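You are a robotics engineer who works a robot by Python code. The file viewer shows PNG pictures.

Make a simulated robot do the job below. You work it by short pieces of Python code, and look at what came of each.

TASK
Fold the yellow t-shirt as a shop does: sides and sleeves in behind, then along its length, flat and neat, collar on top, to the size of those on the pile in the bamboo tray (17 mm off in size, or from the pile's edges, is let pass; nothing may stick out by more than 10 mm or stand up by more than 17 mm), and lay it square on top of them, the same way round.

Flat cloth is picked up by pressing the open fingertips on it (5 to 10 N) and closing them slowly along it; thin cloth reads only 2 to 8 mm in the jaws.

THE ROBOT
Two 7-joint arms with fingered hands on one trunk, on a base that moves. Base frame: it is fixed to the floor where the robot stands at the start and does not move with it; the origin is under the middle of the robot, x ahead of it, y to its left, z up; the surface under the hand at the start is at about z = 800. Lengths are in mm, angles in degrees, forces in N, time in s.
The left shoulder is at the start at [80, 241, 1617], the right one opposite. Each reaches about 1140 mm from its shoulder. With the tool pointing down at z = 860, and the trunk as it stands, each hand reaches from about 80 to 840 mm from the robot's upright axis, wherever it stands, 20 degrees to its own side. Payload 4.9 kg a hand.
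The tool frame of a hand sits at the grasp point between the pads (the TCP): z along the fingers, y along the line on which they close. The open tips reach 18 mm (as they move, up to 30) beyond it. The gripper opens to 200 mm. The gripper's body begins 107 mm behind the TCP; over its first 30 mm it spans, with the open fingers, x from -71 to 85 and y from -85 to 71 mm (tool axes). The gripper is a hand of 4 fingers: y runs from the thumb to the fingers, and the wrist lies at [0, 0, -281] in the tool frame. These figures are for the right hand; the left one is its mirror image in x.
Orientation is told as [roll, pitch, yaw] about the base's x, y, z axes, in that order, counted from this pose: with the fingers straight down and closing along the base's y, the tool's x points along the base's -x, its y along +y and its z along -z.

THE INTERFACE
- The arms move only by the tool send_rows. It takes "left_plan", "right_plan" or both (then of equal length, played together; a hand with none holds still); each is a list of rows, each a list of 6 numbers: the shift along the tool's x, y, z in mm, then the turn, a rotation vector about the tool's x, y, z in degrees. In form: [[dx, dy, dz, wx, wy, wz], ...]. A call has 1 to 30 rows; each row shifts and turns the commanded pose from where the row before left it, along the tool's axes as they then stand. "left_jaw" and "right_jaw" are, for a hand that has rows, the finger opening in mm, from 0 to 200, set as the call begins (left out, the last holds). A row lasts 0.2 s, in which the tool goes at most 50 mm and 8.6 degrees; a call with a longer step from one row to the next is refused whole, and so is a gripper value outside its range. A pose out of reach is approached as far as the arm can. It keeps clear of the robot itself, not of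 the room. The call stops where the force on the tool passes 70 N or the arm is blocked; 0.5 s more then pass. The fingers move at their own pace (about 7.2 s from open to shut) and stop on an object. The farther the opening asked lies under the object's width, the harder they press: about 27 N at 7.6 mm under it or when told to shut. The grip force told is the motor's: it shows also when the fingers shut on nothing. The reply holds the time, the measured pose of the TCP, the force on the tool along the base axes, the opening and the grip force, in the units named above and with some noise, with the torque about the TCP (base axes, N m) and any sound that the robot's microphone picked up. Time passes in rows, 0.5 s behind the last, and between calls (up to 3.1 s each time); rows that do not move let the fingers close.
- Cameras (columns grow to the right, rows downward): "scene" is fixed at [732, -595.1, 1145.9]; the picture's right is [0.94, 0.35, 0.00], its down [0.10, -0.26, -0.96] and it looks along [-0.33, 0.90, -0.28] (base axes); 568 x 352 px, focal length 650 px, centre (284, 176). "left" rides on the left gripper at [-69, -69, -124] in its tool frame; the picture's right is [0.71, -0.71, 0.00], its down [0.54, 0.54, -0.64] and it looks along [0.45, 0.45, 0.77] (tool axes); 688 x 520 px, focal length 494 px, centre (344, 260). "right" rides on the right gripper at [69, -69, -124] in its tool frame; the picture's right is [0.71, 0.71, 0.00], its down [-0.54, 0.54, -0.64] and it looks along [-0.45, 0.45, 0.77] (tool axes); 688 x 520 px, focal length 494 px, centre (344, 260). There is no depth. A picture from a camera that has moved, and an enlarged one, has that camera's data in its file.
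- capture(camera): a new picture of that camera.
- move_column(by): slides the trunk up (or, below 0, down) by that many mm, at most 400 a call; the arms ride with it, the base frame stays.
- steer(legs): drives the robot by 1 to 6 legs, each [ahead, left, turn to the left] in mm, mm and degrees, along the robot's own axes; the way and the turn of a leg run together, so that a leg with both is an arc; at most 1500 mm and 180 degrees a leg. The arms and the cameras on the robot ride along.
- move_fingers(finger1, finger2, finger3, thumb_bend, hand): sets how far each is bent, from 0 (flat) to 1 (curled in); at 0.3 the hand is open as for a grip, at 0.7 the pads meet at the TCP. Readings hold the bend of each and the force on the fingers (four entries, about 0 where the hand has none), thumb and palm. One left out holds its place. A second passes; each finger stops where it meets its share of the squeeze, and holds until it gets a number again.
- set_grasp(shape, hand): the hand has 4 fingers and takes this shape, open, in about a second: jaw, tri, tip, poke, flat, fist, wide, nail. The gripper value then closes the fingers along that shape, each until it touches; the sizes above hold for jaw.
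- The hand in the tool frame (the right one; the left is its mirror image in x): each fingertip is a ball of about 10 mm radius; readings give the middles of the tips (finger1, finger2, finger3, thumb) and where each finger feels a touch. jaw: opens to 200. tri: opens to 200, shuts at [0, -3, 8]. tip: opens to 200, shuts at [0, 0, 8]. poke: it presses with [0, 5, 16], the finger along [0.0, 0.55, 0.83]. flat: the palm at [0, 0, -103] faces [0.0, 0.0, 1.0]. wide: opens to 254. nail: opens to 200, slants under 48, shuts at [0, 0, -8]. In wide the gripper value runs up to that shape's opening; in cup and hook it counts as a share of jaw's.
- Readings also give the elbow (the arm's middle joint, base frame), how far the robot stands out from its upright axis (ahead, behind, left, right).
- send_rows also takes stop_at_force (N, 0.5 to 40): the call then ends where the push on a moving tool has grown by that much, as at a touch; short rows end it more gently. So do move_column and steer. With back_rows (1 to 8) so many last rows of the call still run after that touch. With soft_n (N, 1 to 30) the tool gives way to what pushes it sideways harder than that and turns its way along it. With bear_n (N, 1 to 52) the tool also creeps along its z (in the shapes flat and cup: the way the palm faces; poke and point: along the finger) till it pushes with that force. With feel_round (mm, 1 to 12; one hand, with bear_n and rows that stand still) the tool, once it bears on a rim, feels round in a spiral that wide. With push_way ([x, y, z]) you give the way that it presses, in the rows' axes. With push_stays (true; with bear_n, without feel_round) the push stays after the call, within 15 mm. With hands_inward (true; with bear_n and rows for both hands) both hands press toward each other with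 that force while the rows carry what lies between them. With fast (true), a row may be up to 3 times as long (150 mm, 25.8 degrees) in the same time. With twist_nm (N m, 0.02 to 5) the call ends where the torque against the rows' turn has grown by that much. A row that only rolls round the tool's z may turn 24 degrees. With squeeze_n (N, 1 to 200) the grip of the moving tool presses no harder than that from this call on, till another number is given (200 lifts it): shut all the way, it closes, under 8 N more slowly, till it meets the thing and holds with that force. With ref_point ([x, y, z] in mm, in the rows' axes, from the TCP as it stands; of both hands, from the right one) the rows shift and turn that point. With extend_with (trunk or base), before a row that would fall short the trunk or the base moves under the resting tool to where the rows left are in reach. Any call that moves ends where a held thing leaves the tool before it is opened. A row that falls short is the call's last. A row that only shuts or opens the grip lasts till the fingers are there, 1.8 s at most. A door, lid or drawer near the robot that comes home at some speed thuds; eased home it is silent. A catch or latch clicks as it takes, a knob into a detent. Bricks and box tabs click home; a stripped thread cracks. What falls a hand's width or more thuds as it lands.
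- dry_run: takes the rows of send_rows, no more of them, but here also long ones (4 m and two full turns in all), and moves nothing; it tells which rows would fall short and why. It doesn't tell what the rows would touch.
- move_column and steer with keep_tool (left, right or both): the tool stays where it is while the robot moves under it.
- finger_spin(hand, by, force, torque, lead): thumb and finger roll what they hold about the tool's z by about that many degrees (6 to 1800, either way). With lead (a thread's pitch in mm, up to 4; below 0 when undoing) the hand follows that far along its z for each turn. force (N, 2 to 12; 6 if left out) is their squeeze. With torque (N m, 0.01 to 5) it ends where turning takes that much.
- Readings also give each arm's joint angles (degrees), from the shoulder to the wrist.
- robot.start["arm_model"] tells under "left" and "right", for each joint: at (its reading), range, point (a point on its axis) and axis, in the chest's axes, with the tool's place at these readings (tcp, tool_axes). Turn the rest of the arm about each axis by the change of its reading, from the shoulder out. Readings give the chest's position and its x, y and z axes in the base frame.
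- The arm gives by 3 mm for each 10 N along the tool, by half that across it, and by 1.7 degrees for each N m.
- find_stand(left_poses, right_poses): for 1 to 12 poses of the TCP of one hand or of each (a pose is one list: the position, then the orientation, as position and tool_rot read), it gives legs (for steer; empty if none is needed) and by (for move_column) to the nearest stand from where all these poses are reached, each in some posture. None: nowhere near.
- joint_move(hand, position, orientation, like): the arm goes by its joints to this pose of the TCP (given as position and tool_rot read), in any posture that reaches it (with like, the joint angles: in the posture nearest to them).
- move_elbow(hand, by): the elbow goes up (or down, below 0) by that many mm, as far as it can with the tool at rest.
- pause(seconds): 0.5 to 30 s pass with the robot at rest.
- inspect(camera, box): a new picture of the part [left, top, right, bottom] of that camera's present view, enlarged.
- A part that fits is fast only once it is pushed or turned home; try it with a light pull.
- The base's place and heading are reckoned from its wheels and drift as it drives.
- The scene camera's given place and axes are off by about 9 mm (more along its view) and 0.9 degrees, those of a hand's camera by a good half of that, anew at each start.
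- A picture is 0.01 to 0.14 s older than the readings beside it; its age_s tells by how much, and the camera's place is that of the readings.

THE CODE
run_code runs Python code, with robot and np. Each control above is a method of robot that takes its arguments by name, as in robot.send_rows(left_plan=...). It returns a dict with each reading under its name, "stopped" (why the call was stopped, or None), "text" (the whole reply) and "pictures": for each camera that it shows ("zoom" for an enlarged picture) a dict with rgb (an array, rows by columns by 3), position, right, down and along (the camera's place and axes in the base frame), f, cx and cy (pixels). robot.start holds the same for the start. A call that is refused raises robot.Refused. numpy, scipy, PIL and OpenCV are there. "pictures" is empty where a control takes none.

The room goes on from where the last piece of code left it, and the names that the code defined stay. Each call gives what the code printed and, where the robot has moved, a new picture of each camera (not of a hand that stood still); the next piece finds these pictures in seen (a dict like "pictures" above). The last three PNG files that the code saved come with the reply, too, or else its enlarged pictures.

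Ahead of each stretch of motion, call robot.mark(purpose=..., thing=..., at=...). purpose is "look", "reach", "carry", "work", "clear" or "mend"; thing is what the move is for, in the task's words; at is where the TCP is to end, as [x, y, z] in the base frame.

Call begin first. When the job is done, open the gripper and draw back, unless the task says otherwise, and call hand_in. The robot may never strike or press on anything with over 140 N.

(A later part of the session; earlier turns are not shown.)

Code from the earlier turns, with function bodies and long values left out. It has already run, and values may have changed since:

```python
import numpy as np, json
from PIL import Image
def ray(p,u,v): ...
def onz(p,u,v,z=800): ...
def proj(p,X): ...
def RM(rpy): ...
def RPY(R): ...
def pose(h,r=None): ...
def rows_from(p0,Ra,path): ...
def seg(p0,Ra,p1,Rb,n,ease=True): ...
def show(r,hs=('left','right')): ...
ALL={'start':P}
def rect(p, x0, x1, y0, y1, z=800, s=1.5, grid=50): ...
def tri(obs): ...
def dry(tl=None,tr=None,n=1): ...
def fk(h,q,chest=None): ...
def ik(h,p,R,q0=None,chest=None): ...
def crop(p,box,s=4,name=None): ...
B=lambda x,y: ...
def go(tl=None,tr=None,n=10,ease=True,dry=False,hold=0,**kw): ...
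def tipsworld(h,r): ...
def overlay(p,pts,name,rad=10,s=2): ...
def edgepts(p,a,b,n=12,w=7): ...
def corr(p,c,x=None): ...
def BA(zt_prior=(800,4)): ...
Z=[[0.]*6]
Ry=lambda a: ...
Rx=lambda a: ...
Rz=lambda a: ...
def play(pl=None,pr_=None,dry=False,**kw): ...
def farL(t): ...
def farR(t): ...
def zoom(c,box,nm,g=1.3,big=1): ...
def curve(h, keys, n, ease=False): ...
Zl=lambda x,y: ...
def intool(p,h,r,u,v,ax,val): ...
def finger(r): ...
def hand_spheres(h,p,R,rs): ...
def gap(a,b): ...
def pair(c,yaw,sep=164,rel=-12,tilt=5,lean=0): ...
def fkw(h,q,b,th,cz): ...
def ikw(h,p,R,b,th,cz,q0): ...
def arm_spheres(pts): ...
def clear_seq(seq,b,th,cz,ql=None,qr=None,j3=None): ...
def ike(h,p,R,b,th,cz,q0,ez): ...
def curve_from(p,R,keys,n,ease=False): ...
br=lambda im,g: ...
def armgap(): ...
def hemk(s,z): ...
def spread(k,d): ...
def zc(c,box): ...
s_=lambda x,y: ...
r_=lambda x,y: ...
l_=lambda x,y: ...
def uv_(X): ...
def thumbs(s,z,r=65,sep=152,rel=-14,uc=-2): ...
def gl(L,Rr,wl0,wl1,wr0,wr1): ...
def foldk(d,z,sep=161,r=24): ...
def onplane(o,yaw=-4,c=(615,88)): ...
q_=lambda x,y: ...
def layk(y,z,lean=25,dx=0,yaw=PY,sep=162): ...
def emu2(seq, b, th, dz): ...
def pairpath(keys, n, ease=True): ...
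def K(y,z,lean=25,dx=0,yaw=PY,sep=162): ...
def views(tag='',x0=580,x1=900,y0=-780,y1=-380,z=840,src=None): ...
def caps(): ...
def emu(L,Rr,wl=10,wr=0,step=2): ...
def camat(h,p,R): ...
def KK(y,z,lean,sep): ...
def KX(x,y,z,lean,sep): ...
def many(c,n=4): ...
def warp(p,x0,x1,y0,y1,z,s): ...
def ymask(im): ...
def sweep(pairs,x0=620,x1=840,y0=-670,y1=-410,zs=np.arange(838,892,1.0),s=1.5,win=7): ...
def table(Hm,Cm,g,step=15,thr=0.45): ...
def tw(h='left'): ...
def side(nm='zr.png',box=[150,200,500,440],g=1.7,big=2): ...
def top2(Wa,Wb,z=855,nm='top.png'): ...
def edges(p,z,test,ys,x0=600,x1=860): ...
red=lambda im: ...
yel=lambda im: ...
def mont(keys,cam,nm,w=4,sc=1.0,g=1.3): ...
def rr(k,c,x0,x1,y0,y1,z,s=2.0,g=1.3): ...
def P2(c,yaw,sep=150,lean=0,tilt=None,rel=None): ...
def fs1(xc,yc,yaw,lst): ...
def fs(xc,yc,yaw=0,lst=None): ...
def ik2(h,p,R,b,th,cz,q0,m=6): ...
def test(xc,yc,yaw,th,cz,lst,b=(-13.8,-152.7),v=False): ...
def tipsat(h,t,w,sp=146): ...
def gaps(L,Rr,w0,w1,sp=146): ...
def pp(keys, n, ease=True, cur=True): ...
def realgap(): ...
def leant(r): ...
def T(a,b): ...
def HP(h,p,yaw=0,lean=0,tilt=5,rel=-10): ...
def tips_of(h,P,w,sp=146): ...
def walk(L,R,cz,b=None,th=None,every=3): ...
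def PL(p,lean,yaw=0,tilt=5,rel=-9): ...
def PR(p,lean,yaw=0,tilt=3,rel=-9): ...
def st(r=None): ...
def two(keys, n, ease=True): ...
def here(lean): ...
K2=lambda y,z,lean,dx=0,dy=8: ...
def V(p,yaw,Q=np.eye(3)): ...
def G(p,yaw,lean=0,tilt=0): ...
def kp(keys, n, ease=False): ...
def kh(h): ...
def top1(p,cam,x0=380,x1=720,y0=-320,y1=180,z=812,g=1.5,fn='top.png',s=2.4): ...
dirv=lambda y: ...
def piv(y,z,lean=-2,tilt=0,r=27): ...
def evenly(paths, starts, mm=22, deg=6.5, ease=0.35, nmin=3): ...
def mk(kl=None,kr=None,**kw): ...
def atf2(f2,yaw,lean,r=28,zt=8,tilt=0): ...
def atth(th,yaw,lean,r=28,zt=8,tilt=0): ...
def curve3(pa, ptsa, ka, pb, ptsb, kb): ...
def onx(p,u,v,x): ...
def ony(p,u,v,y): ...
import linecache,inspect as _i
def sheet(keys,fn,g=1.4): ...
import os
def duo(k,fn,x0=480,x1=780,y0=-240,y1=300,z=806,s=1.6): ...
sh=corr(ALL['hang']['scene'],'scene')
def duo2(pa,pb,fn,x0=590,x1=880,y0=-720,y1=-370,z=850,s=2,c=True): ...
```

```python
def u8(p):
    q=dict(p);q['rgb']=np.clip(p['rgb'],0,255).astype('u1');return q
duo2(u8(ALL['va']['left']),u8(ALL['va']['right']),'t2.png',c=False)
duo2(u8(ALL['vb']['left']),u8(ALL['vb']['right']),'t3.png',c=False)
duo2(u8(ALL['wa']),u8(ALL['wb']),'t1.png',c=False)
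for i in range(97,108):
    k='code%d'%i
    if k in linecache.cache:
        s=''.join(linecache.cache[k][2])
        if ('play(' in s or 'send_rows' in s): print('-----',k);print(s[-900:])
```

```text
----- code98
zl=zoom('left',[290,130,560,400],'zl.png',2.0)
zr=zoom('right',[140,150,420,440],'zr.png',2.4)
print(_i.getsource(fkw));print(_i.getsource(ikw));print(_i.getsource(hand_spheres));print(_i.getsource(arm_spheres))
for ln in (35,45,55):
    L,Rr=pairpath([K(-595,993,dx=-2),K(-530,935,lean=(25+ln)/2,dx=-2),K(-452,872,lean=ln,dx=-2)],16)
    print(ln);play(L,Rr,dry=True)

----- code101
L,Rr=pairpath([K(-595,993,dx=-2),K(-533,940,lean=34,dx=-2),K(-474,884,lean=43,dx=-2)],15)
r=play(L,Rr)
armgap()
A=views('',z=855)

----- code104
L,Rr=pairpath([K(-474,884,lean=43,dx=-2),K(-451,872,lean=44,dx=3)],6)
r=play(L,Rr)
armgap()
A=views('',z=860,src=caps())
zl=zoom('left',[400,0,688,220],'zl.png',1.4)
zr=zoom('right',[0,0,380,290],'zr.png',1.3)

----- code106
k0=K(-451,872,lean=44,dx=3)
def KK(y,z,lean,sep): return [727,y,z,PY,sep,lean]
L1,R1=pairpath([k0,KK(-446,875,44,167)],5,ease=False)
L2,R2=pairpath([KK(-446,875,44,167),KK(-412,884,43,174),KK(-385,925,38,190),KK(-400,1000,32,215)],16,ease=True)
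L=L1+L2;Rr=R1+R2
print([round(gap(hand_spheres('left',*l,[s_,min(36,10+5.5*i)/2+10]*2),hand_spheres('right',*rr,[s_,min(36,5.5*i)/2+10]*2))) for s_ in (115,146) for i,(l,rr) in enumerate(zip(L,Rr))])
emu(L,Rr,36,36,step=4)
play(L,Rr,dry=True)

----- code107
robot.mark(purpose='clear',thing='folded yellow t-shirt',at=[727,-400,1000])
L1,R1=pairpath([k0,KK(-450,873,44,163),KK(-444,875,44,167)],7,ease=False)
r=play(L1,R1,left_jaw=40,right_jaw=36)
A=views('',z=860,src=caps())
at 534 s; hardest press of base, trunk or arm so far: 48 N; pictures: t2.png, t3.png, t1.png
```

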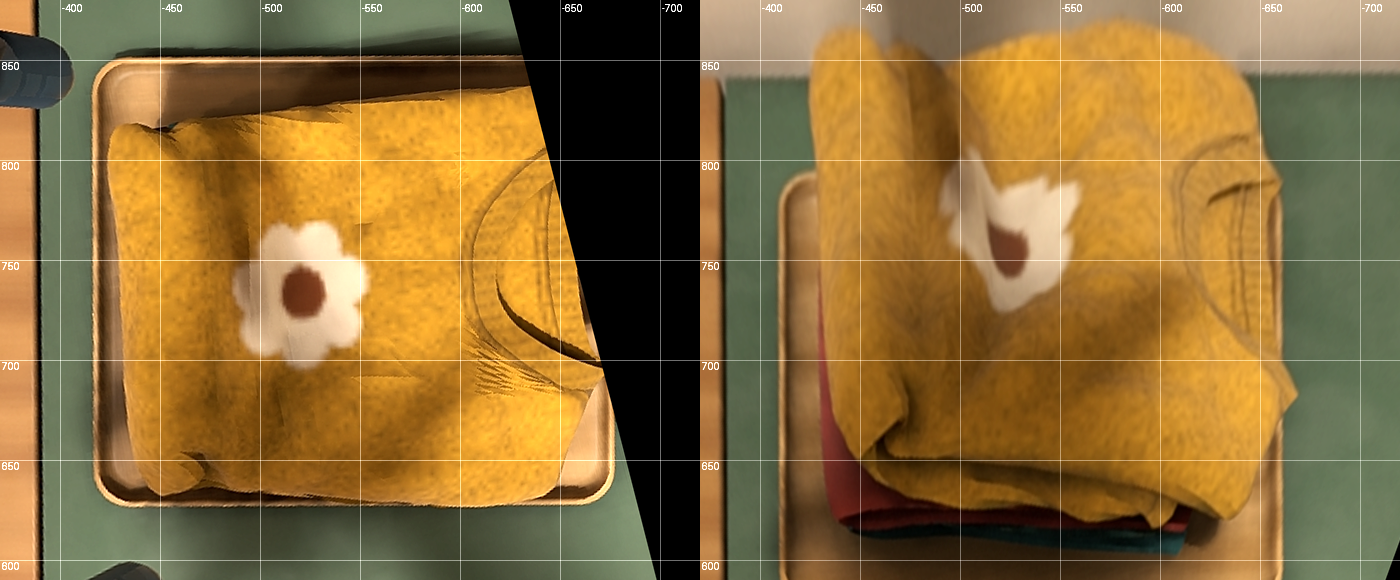

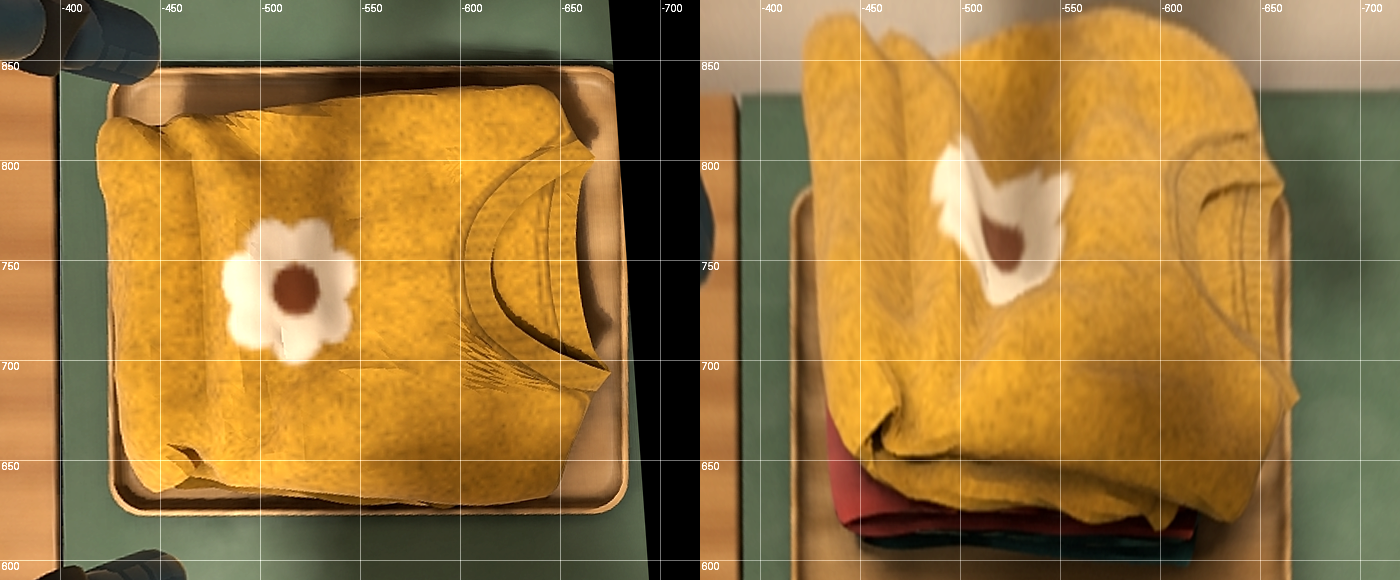

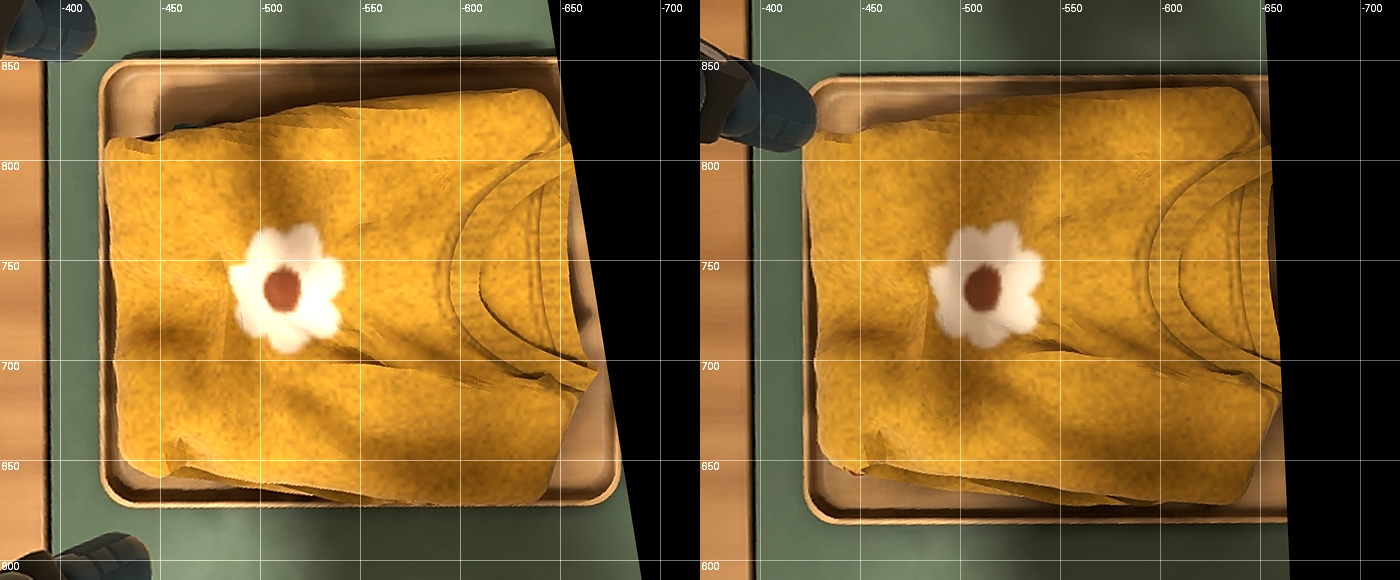

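```python
for h in ('left','right'): print(h,[j['range'] for j in robot.start['arm_model'][h]['joints']] if 'joints' in robot.start['arm_model'][h] else robot.start['arm_model'][h].keys())
s0=corr(ALL['hang']['scene'],'scene');print([onz(s0,*p,800).round().tolist() for p in [(298,173),(70,351),(200,250),(567,191)]])
```

```text
left dict_keys(['at', 'range', 'point', 'axis', 'slides', 'tcp', 'tool_axes'])
right dict_keys(['at', 'range', 'point', 'axis', 'slides', 'tcp', 'tool_axes'])
[[314.0, 620.0, 800.0], [315.0, -111.0, 800.0], [315.0, 180.0, 800.0], [822.0, 646.0, 800.0]]
at 534 s; hardest press of base, trunk or arm so far: 48 N; pictures: none, as the robot has not moved
```

```python
robot.mark(purpose='reach',thing='near sleeve and hem corner of the yellow t-shirt',at=[400,125,830])
kl=kh('left');kr=kh('right')
L=kp([kl,[604,180,832,-91,0,-2],[598,178,852,-91,0,-1]],3);Rr=kp([kr,[595,-190,832,86,0,-4],[595,-190,850,87,0,-3]],3)
r=play(L,Rr,left_jaw=164)
L,Rr=mk([[560,140,925,-91,0,0],[490,75,985,-90,0,0]],[[593,-200,905,88,0,-1],[580,-235,965,90,0,0]],mm=16,ease=0.2);print(len(L))
walk(L,Rr,1362,every=4)
r=play(L,Rr,left_jaw=36,right_jaw=36)
if r:
    st();P=caps();ALL['w1']=P;qa=top1(P['left'],'left',320,880,-260,280,803,1.3,'tl.png',1.8);qb=top1(P['right'],'right',320,880,-260,280,803,1.3,'tr.png',1.8)
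```

```text
t 535.5 stopped None
left pos [597.2, 178.2, 848.7] rot [-0.5, -1.0, -90.7] F [0.9, -0.8, 0.9] w 159.6 gf 0.1 ff [0.0, 0.0, 0.0, 0.0, 0.0, 0.0] 
   tips [[-145.1, -0.5, -13.3], [-0.2, 90.3, 7.9], [144.5, 0.2, -13.5], [0.3, -91.3, 8.0]] q [49.5, 65.5, -101.3, 107.6, 64.0, -86.6, 60.2]
right pos [594.8, -189.4, 848.9] rot [-0.4, -2.8, 87.1] F [-1.8, 0.2, -0.3] w 143.6 gf 0.0 ff [0.0, 0.1, 0.2, 0.0, 0.0, 0.0] 
   tips [[145.7, 0.2, -12.7], [-0.2, 80.9, 8.5], [-146.6, -0.3, -13.0], [0.1, -80.0, 7.4]] q [47.8, 82.6, -114.9, 109.5, 74.3, -66.6, -110.6]
13
0 l e0 elb[367, 523, 1174] q[49, 66, -101, 108, 65, -88, 61] r e0 elb[401, -536, 1291] q[47, 83, -115, 109, 75, -67, -111] 291
4 l e0 elb[381, 519, 1192] q[47, 68, -98, 115, 67, -93, 67] r e0 elb[401, -542, 1318] q[48, 86, -112, 111, 79, -70, -112] 270
8 l e0 elb[399, 503, 1202] q[44, 69, -95, 121, 70, -97, 76] r e0 elb[390, -556, 1347] q[50, 90, -110, 114, 82, -72, -113] 259
12 l e0 elb[418, 479, 1205] q[39, 69, -92, 126, 72, -100, 85] r e0 elb[373, -572, 1370] q[53, 92, -108, 117, 84, -73, -116] 252
t 538.8 stopped None
left pos [489.7, 75.2, 985.5] rot [0.0, 0.1, -90.5] F [0.5, 0.3, -0.1] w 36.8 gf 0.1 ff [0.0, 0.1, 0.1, 0.0, 0.1, 0.1] 
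   tips [[-146.8, -0.3, -12.8], [0.3, 27.4, 7.8], [145.8, -0.2, -13.2], [0.1, -27.5, 8.1]] q [39.4, 73.6, -94.4, 127.5, 74.1, -96.5, 87.1]
right pos [580.0, -235.9, 963.9] rot [-0.2, -0.4, 89.9] F [-3.7, 0.7, 1.2] w 35.5 gf 0.0 ff [0.1, 0.1, 0.1, 0.0, 0.0, 0.1] 
   tips [[145.7, 0.2, -12.7], [-0.1, 26.4, 7.7], [-141.8, -0.2, -10.3], [0.2, -27.8, 8.4]] q [54.1, 92.7, -107.5, 118.2, 83.7, -72.7, -115.0]
elbows [427.0, 485.0, 1233.0] [368.0, -576.0, 1370.0] chest [-2.2, 1.4, 1361.7] base [-8.4, 2.2, 0.3] []
at 539 s; hardest press of base, trunk or arm so far: 48 N; pictures: scene, right, left, tl.png, tr.png
```

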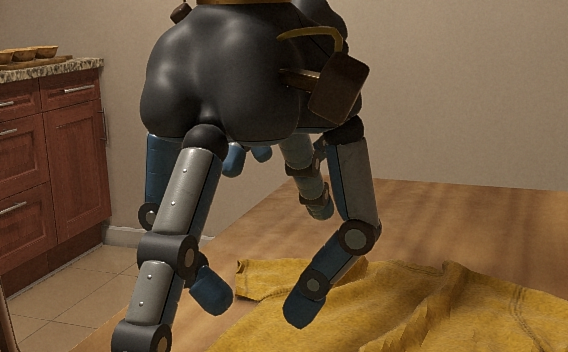

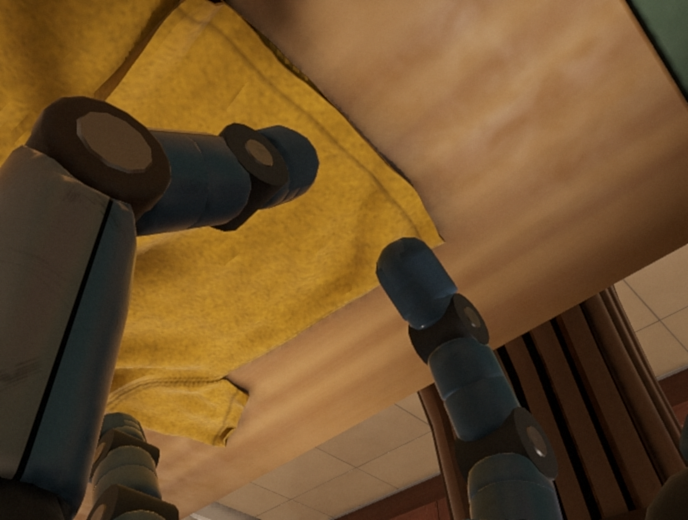

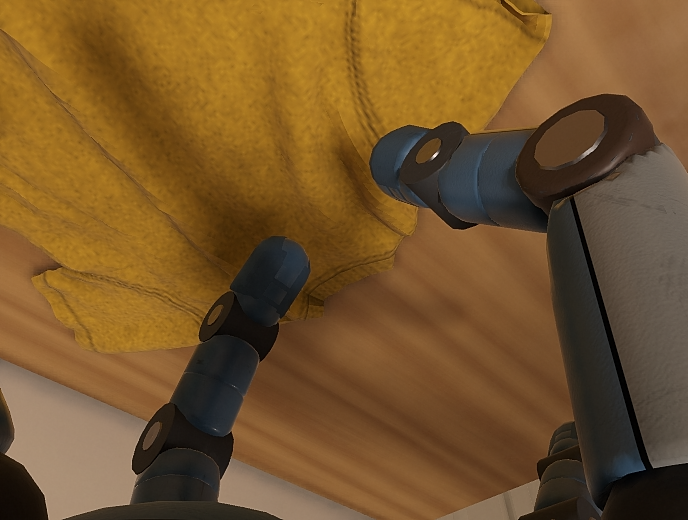

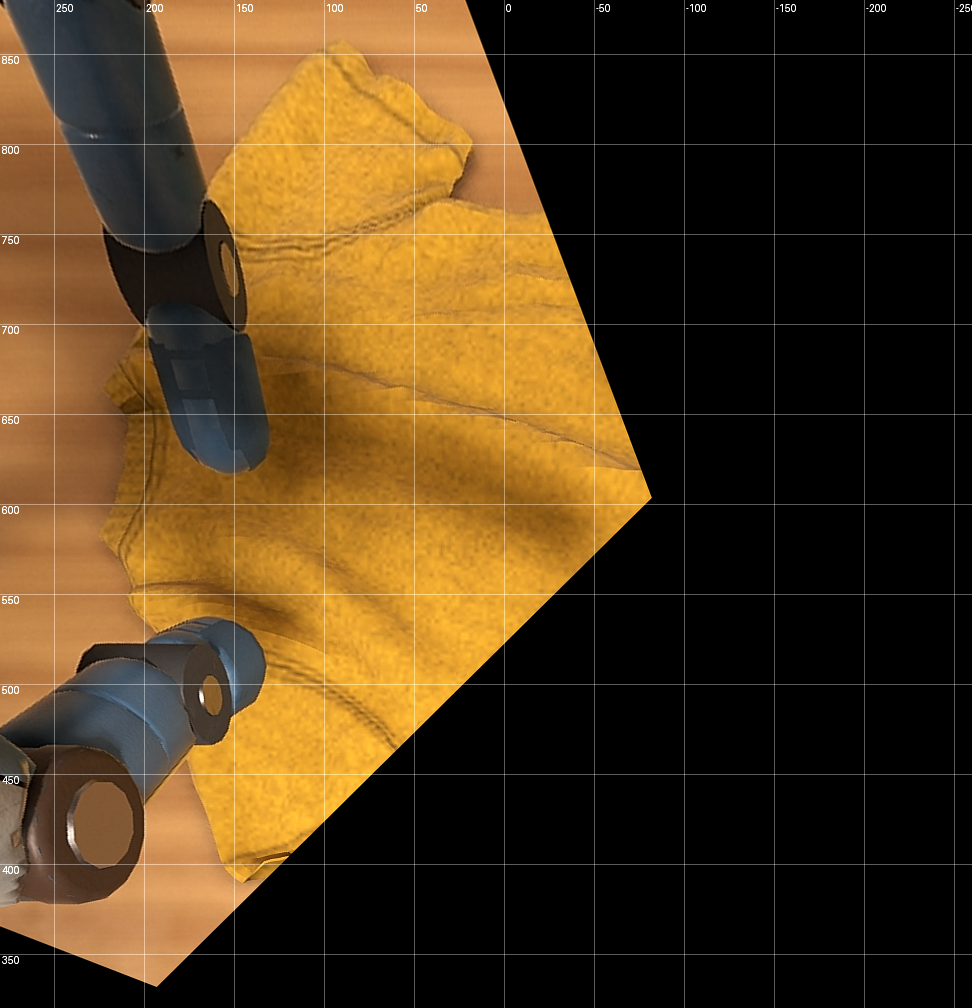

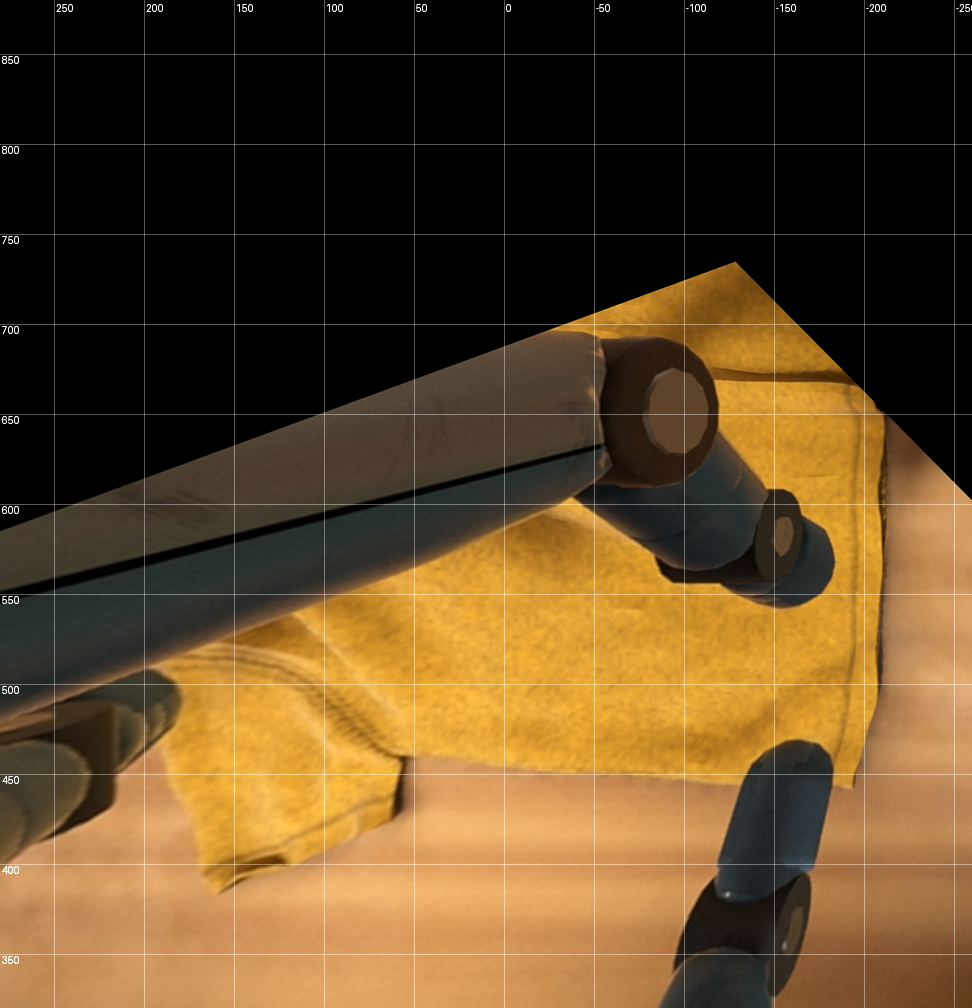

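```python
L,Rr=mk([[440,105,915,-93,0,0],[420,124,858,-94,0,0]],[[505,-195,905,87,0,0],[466,-176,858,86,0,0]],mm=16,ease=0.4);print(len(L))
walk(L,Rr,1362,every=4);gaps(L,Rr,(36,36),(34,34))
r=play(L,Rr,left_jaw=32,right_jaw=32)
if r:
    st();P=caps();ALL['w2']=P
    qa=top1(P['left'],'left',340,560,30,230,803,1.4,'tl.png',4);qb=top1(P['right'],'right',380,580,-250,-50,802,1.4,'tr.png',4)
    zoom('scene',[150,220,400,352],'a.png',1.5,big=1.6)
```

```text
11
0 l e0 elb[423, 487, 1229] q[40, 73, -96, 127, 73, -96, 86] r e0 elb[371, -574, 1365] q[54, 92, -109, 118, 83, -73, -114] 253
4 l e0 elb[398, 508, 1208] q[44, 71, -102, 131, 68, -94, 85] r e0 elb[376, -568, 1340] q[53, 89, -112, 124, 76, -72, -104] 240
8 l e0 elb[369, 528, 1185] q[49, 68, -111, 132, 60, -90, 83] r e0 elb[381, -559, 1301] q[51, 84, -118, 127, 68, -72, -95] 233
10 l e0 elb[360, 533, 1178] q[50, 68, -115, 131, 58, -88, 82] r e0 elb[382, -555, 1285] q[51, 83, -120, 127, 65, -72, -93] 233
gap [72, 70, 68, 66, 63, 61, 57, 54, 51, 48, 45]
maxx 568 low [839, 839]
t 541.5 stopped None
left pos [419.9, 123.7, 857.9] rot [-0.1, -0.2, -93.4] F [-0.1, -0.9, 0.4] w 32.5 gf 0.0 ff [0.0, 0.0, 0.0, 0.1, 0.0, 0.0] 
   tips [[-143.0, -0.2, -10.5], [-0.2, 25.8, 7.7], [142.8, -0.4, -11.3], [0.0, -26.9, 9.1]] q [50.6, 67.1, -114.3, 131.9, 57.0, -88.6, 83.0]
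right pos [465.6, -176.0, 858.4] rot [0.2, 0.2, 86.0] F [-1.0, 0.2, 1.4] w 32.1 gf 0.1 ff [0.0, 0.0, 0.0, 0.1, 0.0, 0.0] 
   tips [[145.7, 0.2, -12.7], [0.2, 25.0, 7.7], [-144.2, -0.2, -10.5], [0.4, -25.3, 7.6]] q [50.3, 83.5, -120.1, 128.1, 65.2, -71.4, -92.0]
elbows [356.0, 534.0, 1172.0] [384.0, -554.0, 1290.0] chest [-3.0, 2.0, 1361.4] base [-8.4, 2.2, 0.3] []
at 542 s; hardest press of base, trunk or arm so far: 48 N; pictures: scene, right, left, tl.png, tr.png, a.png
```

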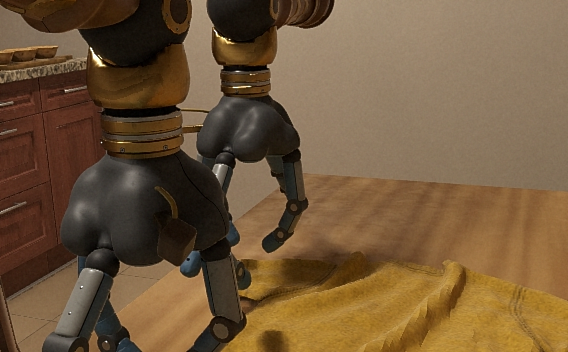

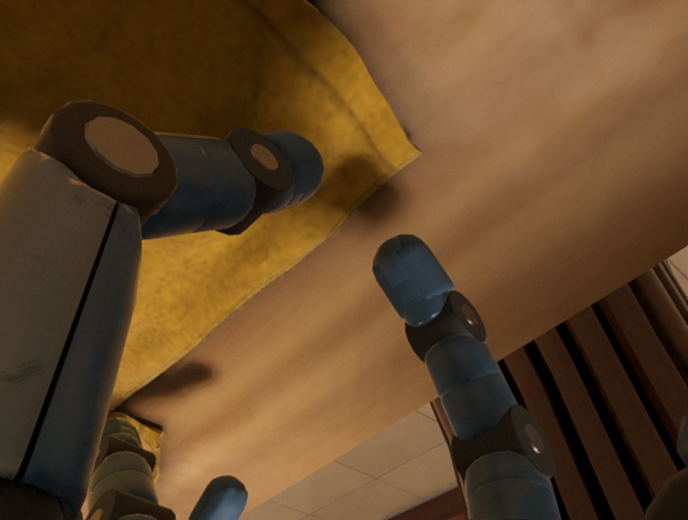

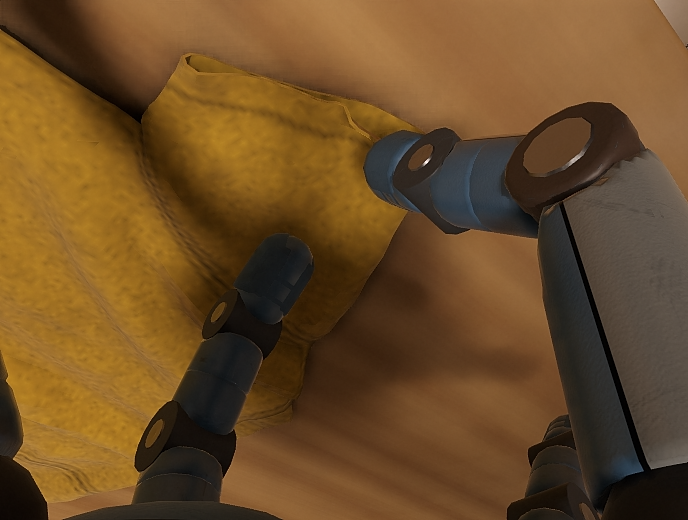

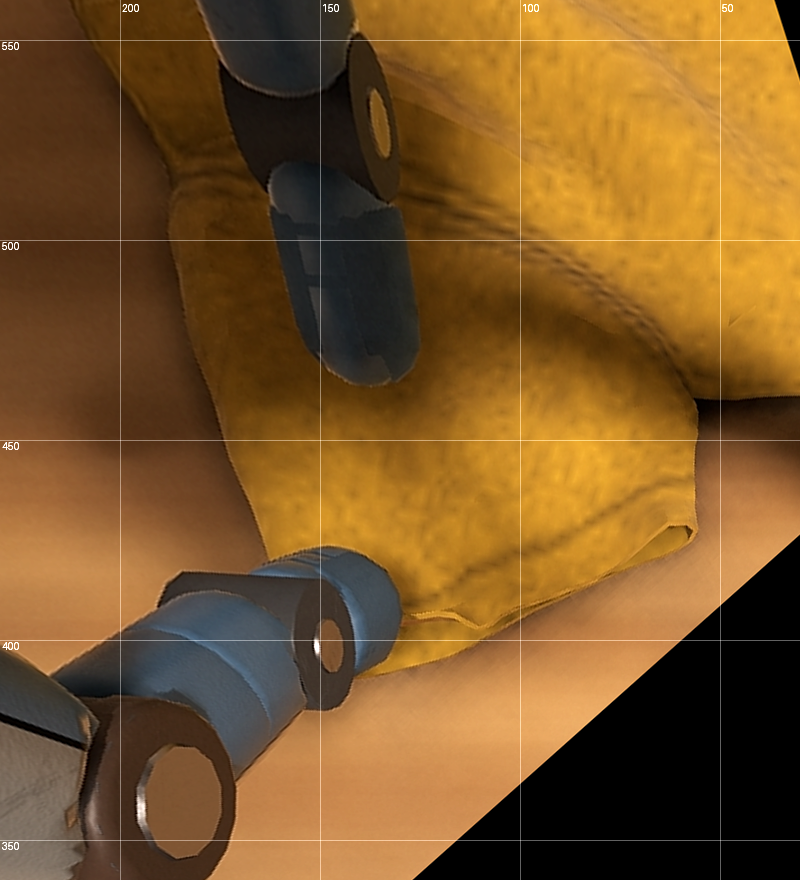

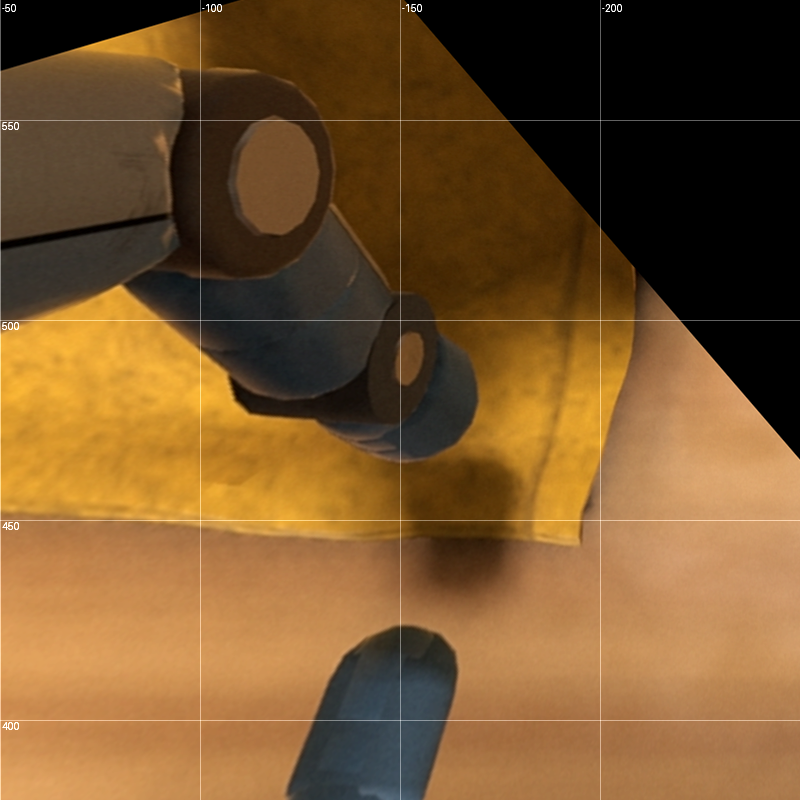

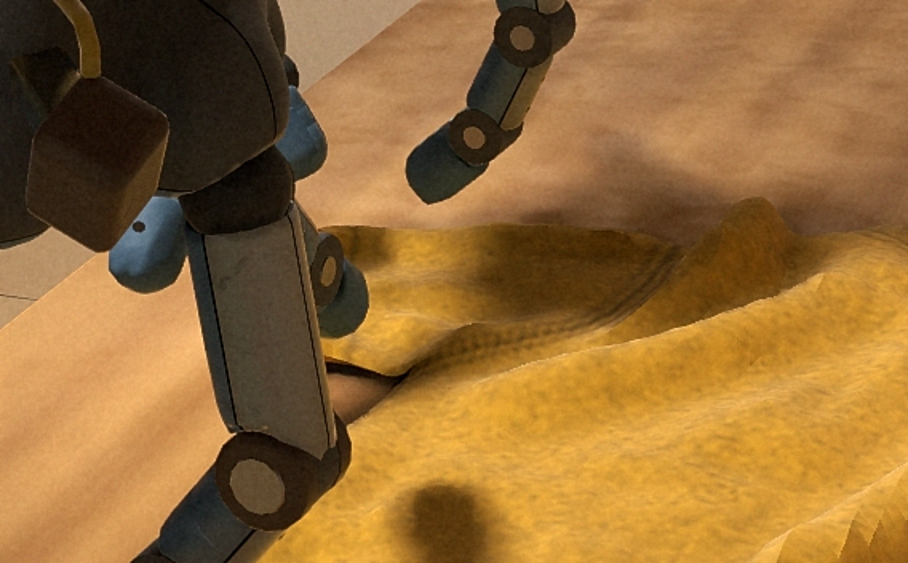

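```python
robot.mark(purpose='work',thing='pinch the near sleeve and hem corner of the yellow t-shirt',at=[402,119,820])
L,Rr=mk([[418,119,823,-94,0,0]],[[466,-178,823,86,0,0]],mm=10,ease=0.5)
r=play(L,Rr)
r=robot.send_rows(left_plan=Z*5,right_plan=Z*5,bear_n=7);show(r);print(tw('left'),tw('right'))
r=robot.send_rows(left_plan=[[0,-2.6,0,0,0,0]]*6+Z*3,right_plan=[[0,2.6,0,0,0,0]]*6+Z*3,left_jaw=0,right_jaw=0,bear_n=7,squeeze_n=18);show(r);print(tw('left'),tw('right'))
zoom('left',[200,90,480,300],'a.png',1.6);zoom('right',[220,90,500,300],'b.png',1.9)
```

```text
t 542.7 stopped None
left pos [417.5, 118.9, 822.3] rot [-0.2, -0.1, -93.9] F [0.4, -1.0, 0.6] w 32.5 gf 0.1 ff [0.0, 0.0, 0.0, 0.1, 0.0, 0.0] 
   tips [[-143.0, -0.2, -10.5], [-0.2, 25.8, 7.7], [142.8, -0.4, -11.3], [0.0, -26.9, 9.1]] q [50.0, 65.4, -118.0, 128.8, 53.6, -85.8, 82.2]
right pos [465.9, -178.5, 823.2] rot [-0.1, 0.0, 86.1] F [-2.9, -0.1, 2.8] w 32.1 gf 0.2 ff [0.0, 0.0, 0.0, 0.0, 0.1, 0.0] 
   tips [[145.7, 0.2, -12.7], [0.2, 25.0, 7.7], [-144.2, -0.2, -10.5], [0.4, -25.3, 7.6]] q [50.2, 80.8, -123.3, 125.3, 61.3, -69.5, -92.6]
t 544.2 stopped None
left pos [418.6, 118.9, 819.5] rot [0.3, -0.2, -94.4] F [1.2, -1.6, 6.6] w 32.1 gf 0.0 ff [0.0, 0.0, 0.0, 0.0, 0.0, 0.0] 
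   tips [[-143.0, -0.2, -10.5], [0.5, 23.6, 8.4], [142.8, -0.4, -11.3], [0.0, -26.9, 9.1]] q [50.1, 65.3, -118.4, 128.7, 52.8, -85.4, 81.8]
right pos [466.1, -178.4, 820.3] rot [-0.2, 0.0, 86.0] F [-2.6, 0.7, 5.3] w 32.3 gf 0.1 ff [0.1, 0.0, 0.0, 0.0, 0.0, 0.1] 
   tips [[145.7, 0.2, -12.7], [0.2, 25.0, 7.7], [-144.2, -0.2, -10.5], [0.1, -25.1, 8.4]] q [50.2, 80.5, -123.5, 125.1, 60.9, -69.4, -92.6]
[[407.4 -23.6 830.5]
 [442.2 117.6 811.2]
 [429.1 261.4 830.3]
 [391.8 120.9 810.3]] [[ 455.7 -323.7  833. ]
 [ 441.2 -176.9  812.5]
 [ 476.3  -34.6  830.8]
 [ 491.2 -180.3  812. ]]
t 546.5 stopped None
left pos [402.1, 120.5, 819.6] rot [0.2, -0.2, -94.3] F [0.4, -0.1, 4.5] w 1.3 gf 18.4 ff [0.0, 0.0, 0.1, 0.0, 0.0, 0.0] 
   tips [[-129.9, 0.5, -0.8], [-0.1, 11.5, 6.8], [124.7, -0.5, 3.0], [0.1, -8.1, 8.2]] q [50.9, 65.0, -119.8, 130.6, 51.7, -86.0, 83.2]
right pos [451.2, -177.0, 821.8] rot [-0.2, -0.1, 86.0] F [1.1, -0.4, 6.5] w 0.0 gf 17.9 ff [0.1, 4.9, 0.0, 0.0, 0.0, 0.0] 
   tips [[131.1, -0.1, -0.6], [0.3, 10.7, 11.6], [-129.0, 0.3, -0.6], [0.2, -9.4, 8.7]] q [50.7, 80.3, -124.2, 127.1, 59.7, -70.0, -90.9]
[[392.9  -9.1 820.9]
 [413.6 119.5 812.8]
 [411.  244.9 816.2]
 [394.1 121.2 811.4]] [[ 442.2 -307.8  822.2]
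 [ 440.5 -176.5  810.2]
 [ 459.9  -48.3  822.6]
 [ 460.6 -177.8  813.1]]
at 547 s; hardest press of base, trunk or arm so far: 48 N; pictures: scene, right, left, a.png, b.png
```

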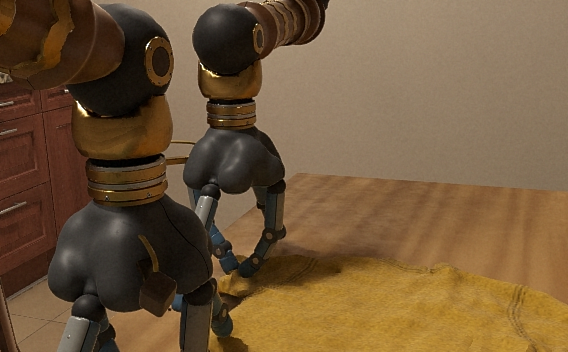

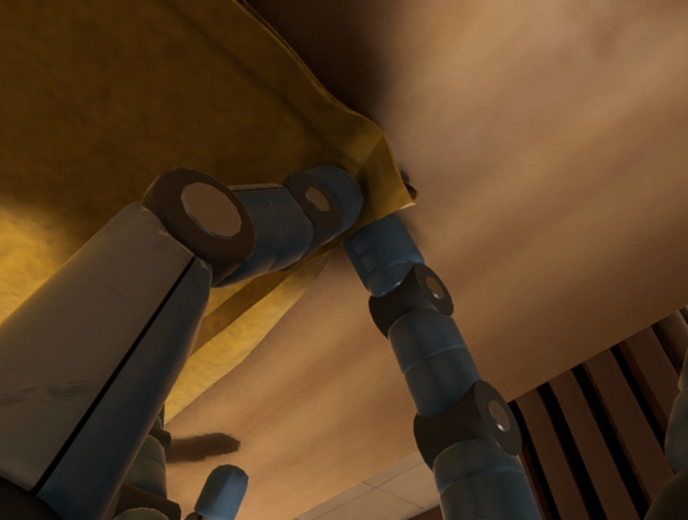

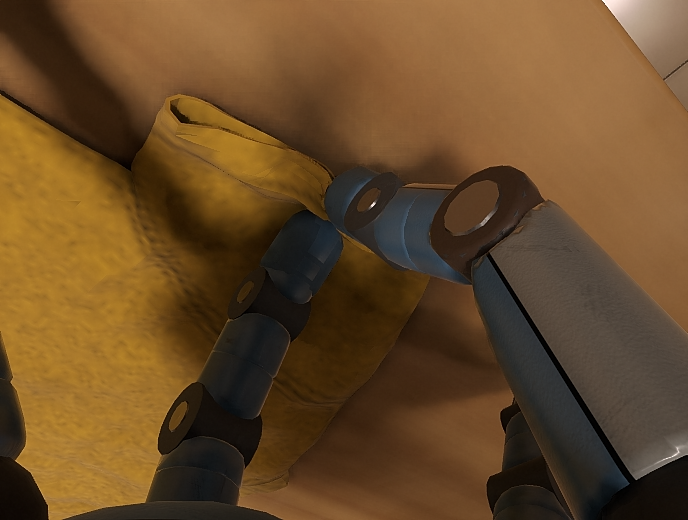

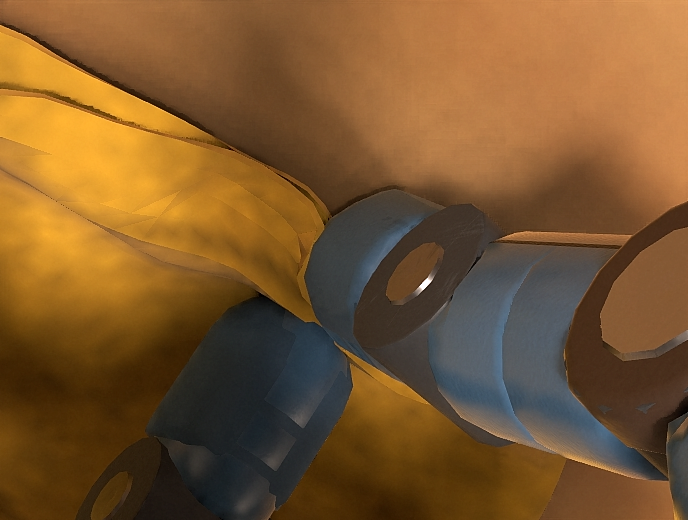

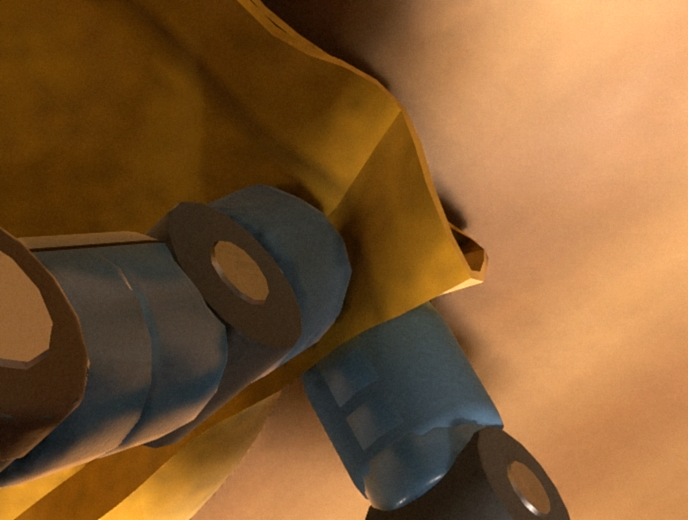

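```python
robot.mark(purpose='work',thing='fold the near side and sleeve of the yellow t-shirt in',at=[610,105,835])
s_a=robot.inspect(camera='scene',box=[284,220,568,352])['pictures']['zoom']
L,Rr=mk([[398,121,829,-94,0,0],[387,122,834,-94,0,0]],[[448,-177,829,86,0,0],[440,-178,834,86,0,0]],mm=5,ease=0.4)
r=play(L,Rr)
P=caps();ALL['w3']=P
s_b=robot.inspect(camera='scene',box=[284,220,568,352])['pictures']['zoom']
im=Image.new('RGB',(s_a['rgb'].shape[1],s_a['rgb'].shape[0]*2));im.paste(br(Image.fromarray(s_a['rgb']),1.5),(0,0));im.paste(br(Image.fromarray(s_b['rgb']),1.5),(0,s_a['rgb'].shape[0]));im.resize((im.width*2,im.height*2),Image.BICUBIC).save('a.png')
qa=top1(P['left'],'left',320,880,-260,280,802,1.3,'tl.png',1.8)
sB=corr(s_b,'scene');br(rect(sB,480,880,-60,280,z=802,s=2.4),1.5).save('ts.png')
```

```text
t 548.3 stopped None
left pos [387.2, 121.2, 832.1] rot [-0.2, 0.3, -93.8] F [1.3, -2.9, -0.7] w 1.1 gf 18.1 ff [0.0, 0.0, 0.0, 0.0, 0.0, 0.0] 
   tips [[-115.0, 0.0, 7.6], [-0.1, 11.5, 6.8], [125.7, 0.2, 3.2], [-0.3, -9.4, 8.1]] q [51.1, 65.0, -119.6, 133.3, 52.0, -88.2, 85.5]
right pos [439.7, -178.3, 831.5] rot [-0.2, 0.0, 86.0] F [-2.1, 0.5, 0.8] w 0.0 gf 17.8 ff [0.0, 0.0, 0.0, 0.0, 0.0, 0.0] 
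   tips [[115.0, -0.1, 7.4], [0.3, 10.7, 11.6], [-115.0, -0.4, 7.1], [0.2, -9.4, 8.7]] q [51.4, 81.0, -124.2, 129.4, 59.5, -70.8, -89.6]
at 548 s; hardest press of base, trunk or arm so far: 48 N; pictures: scene, right, left, a.png, tl.png, ts.png
```

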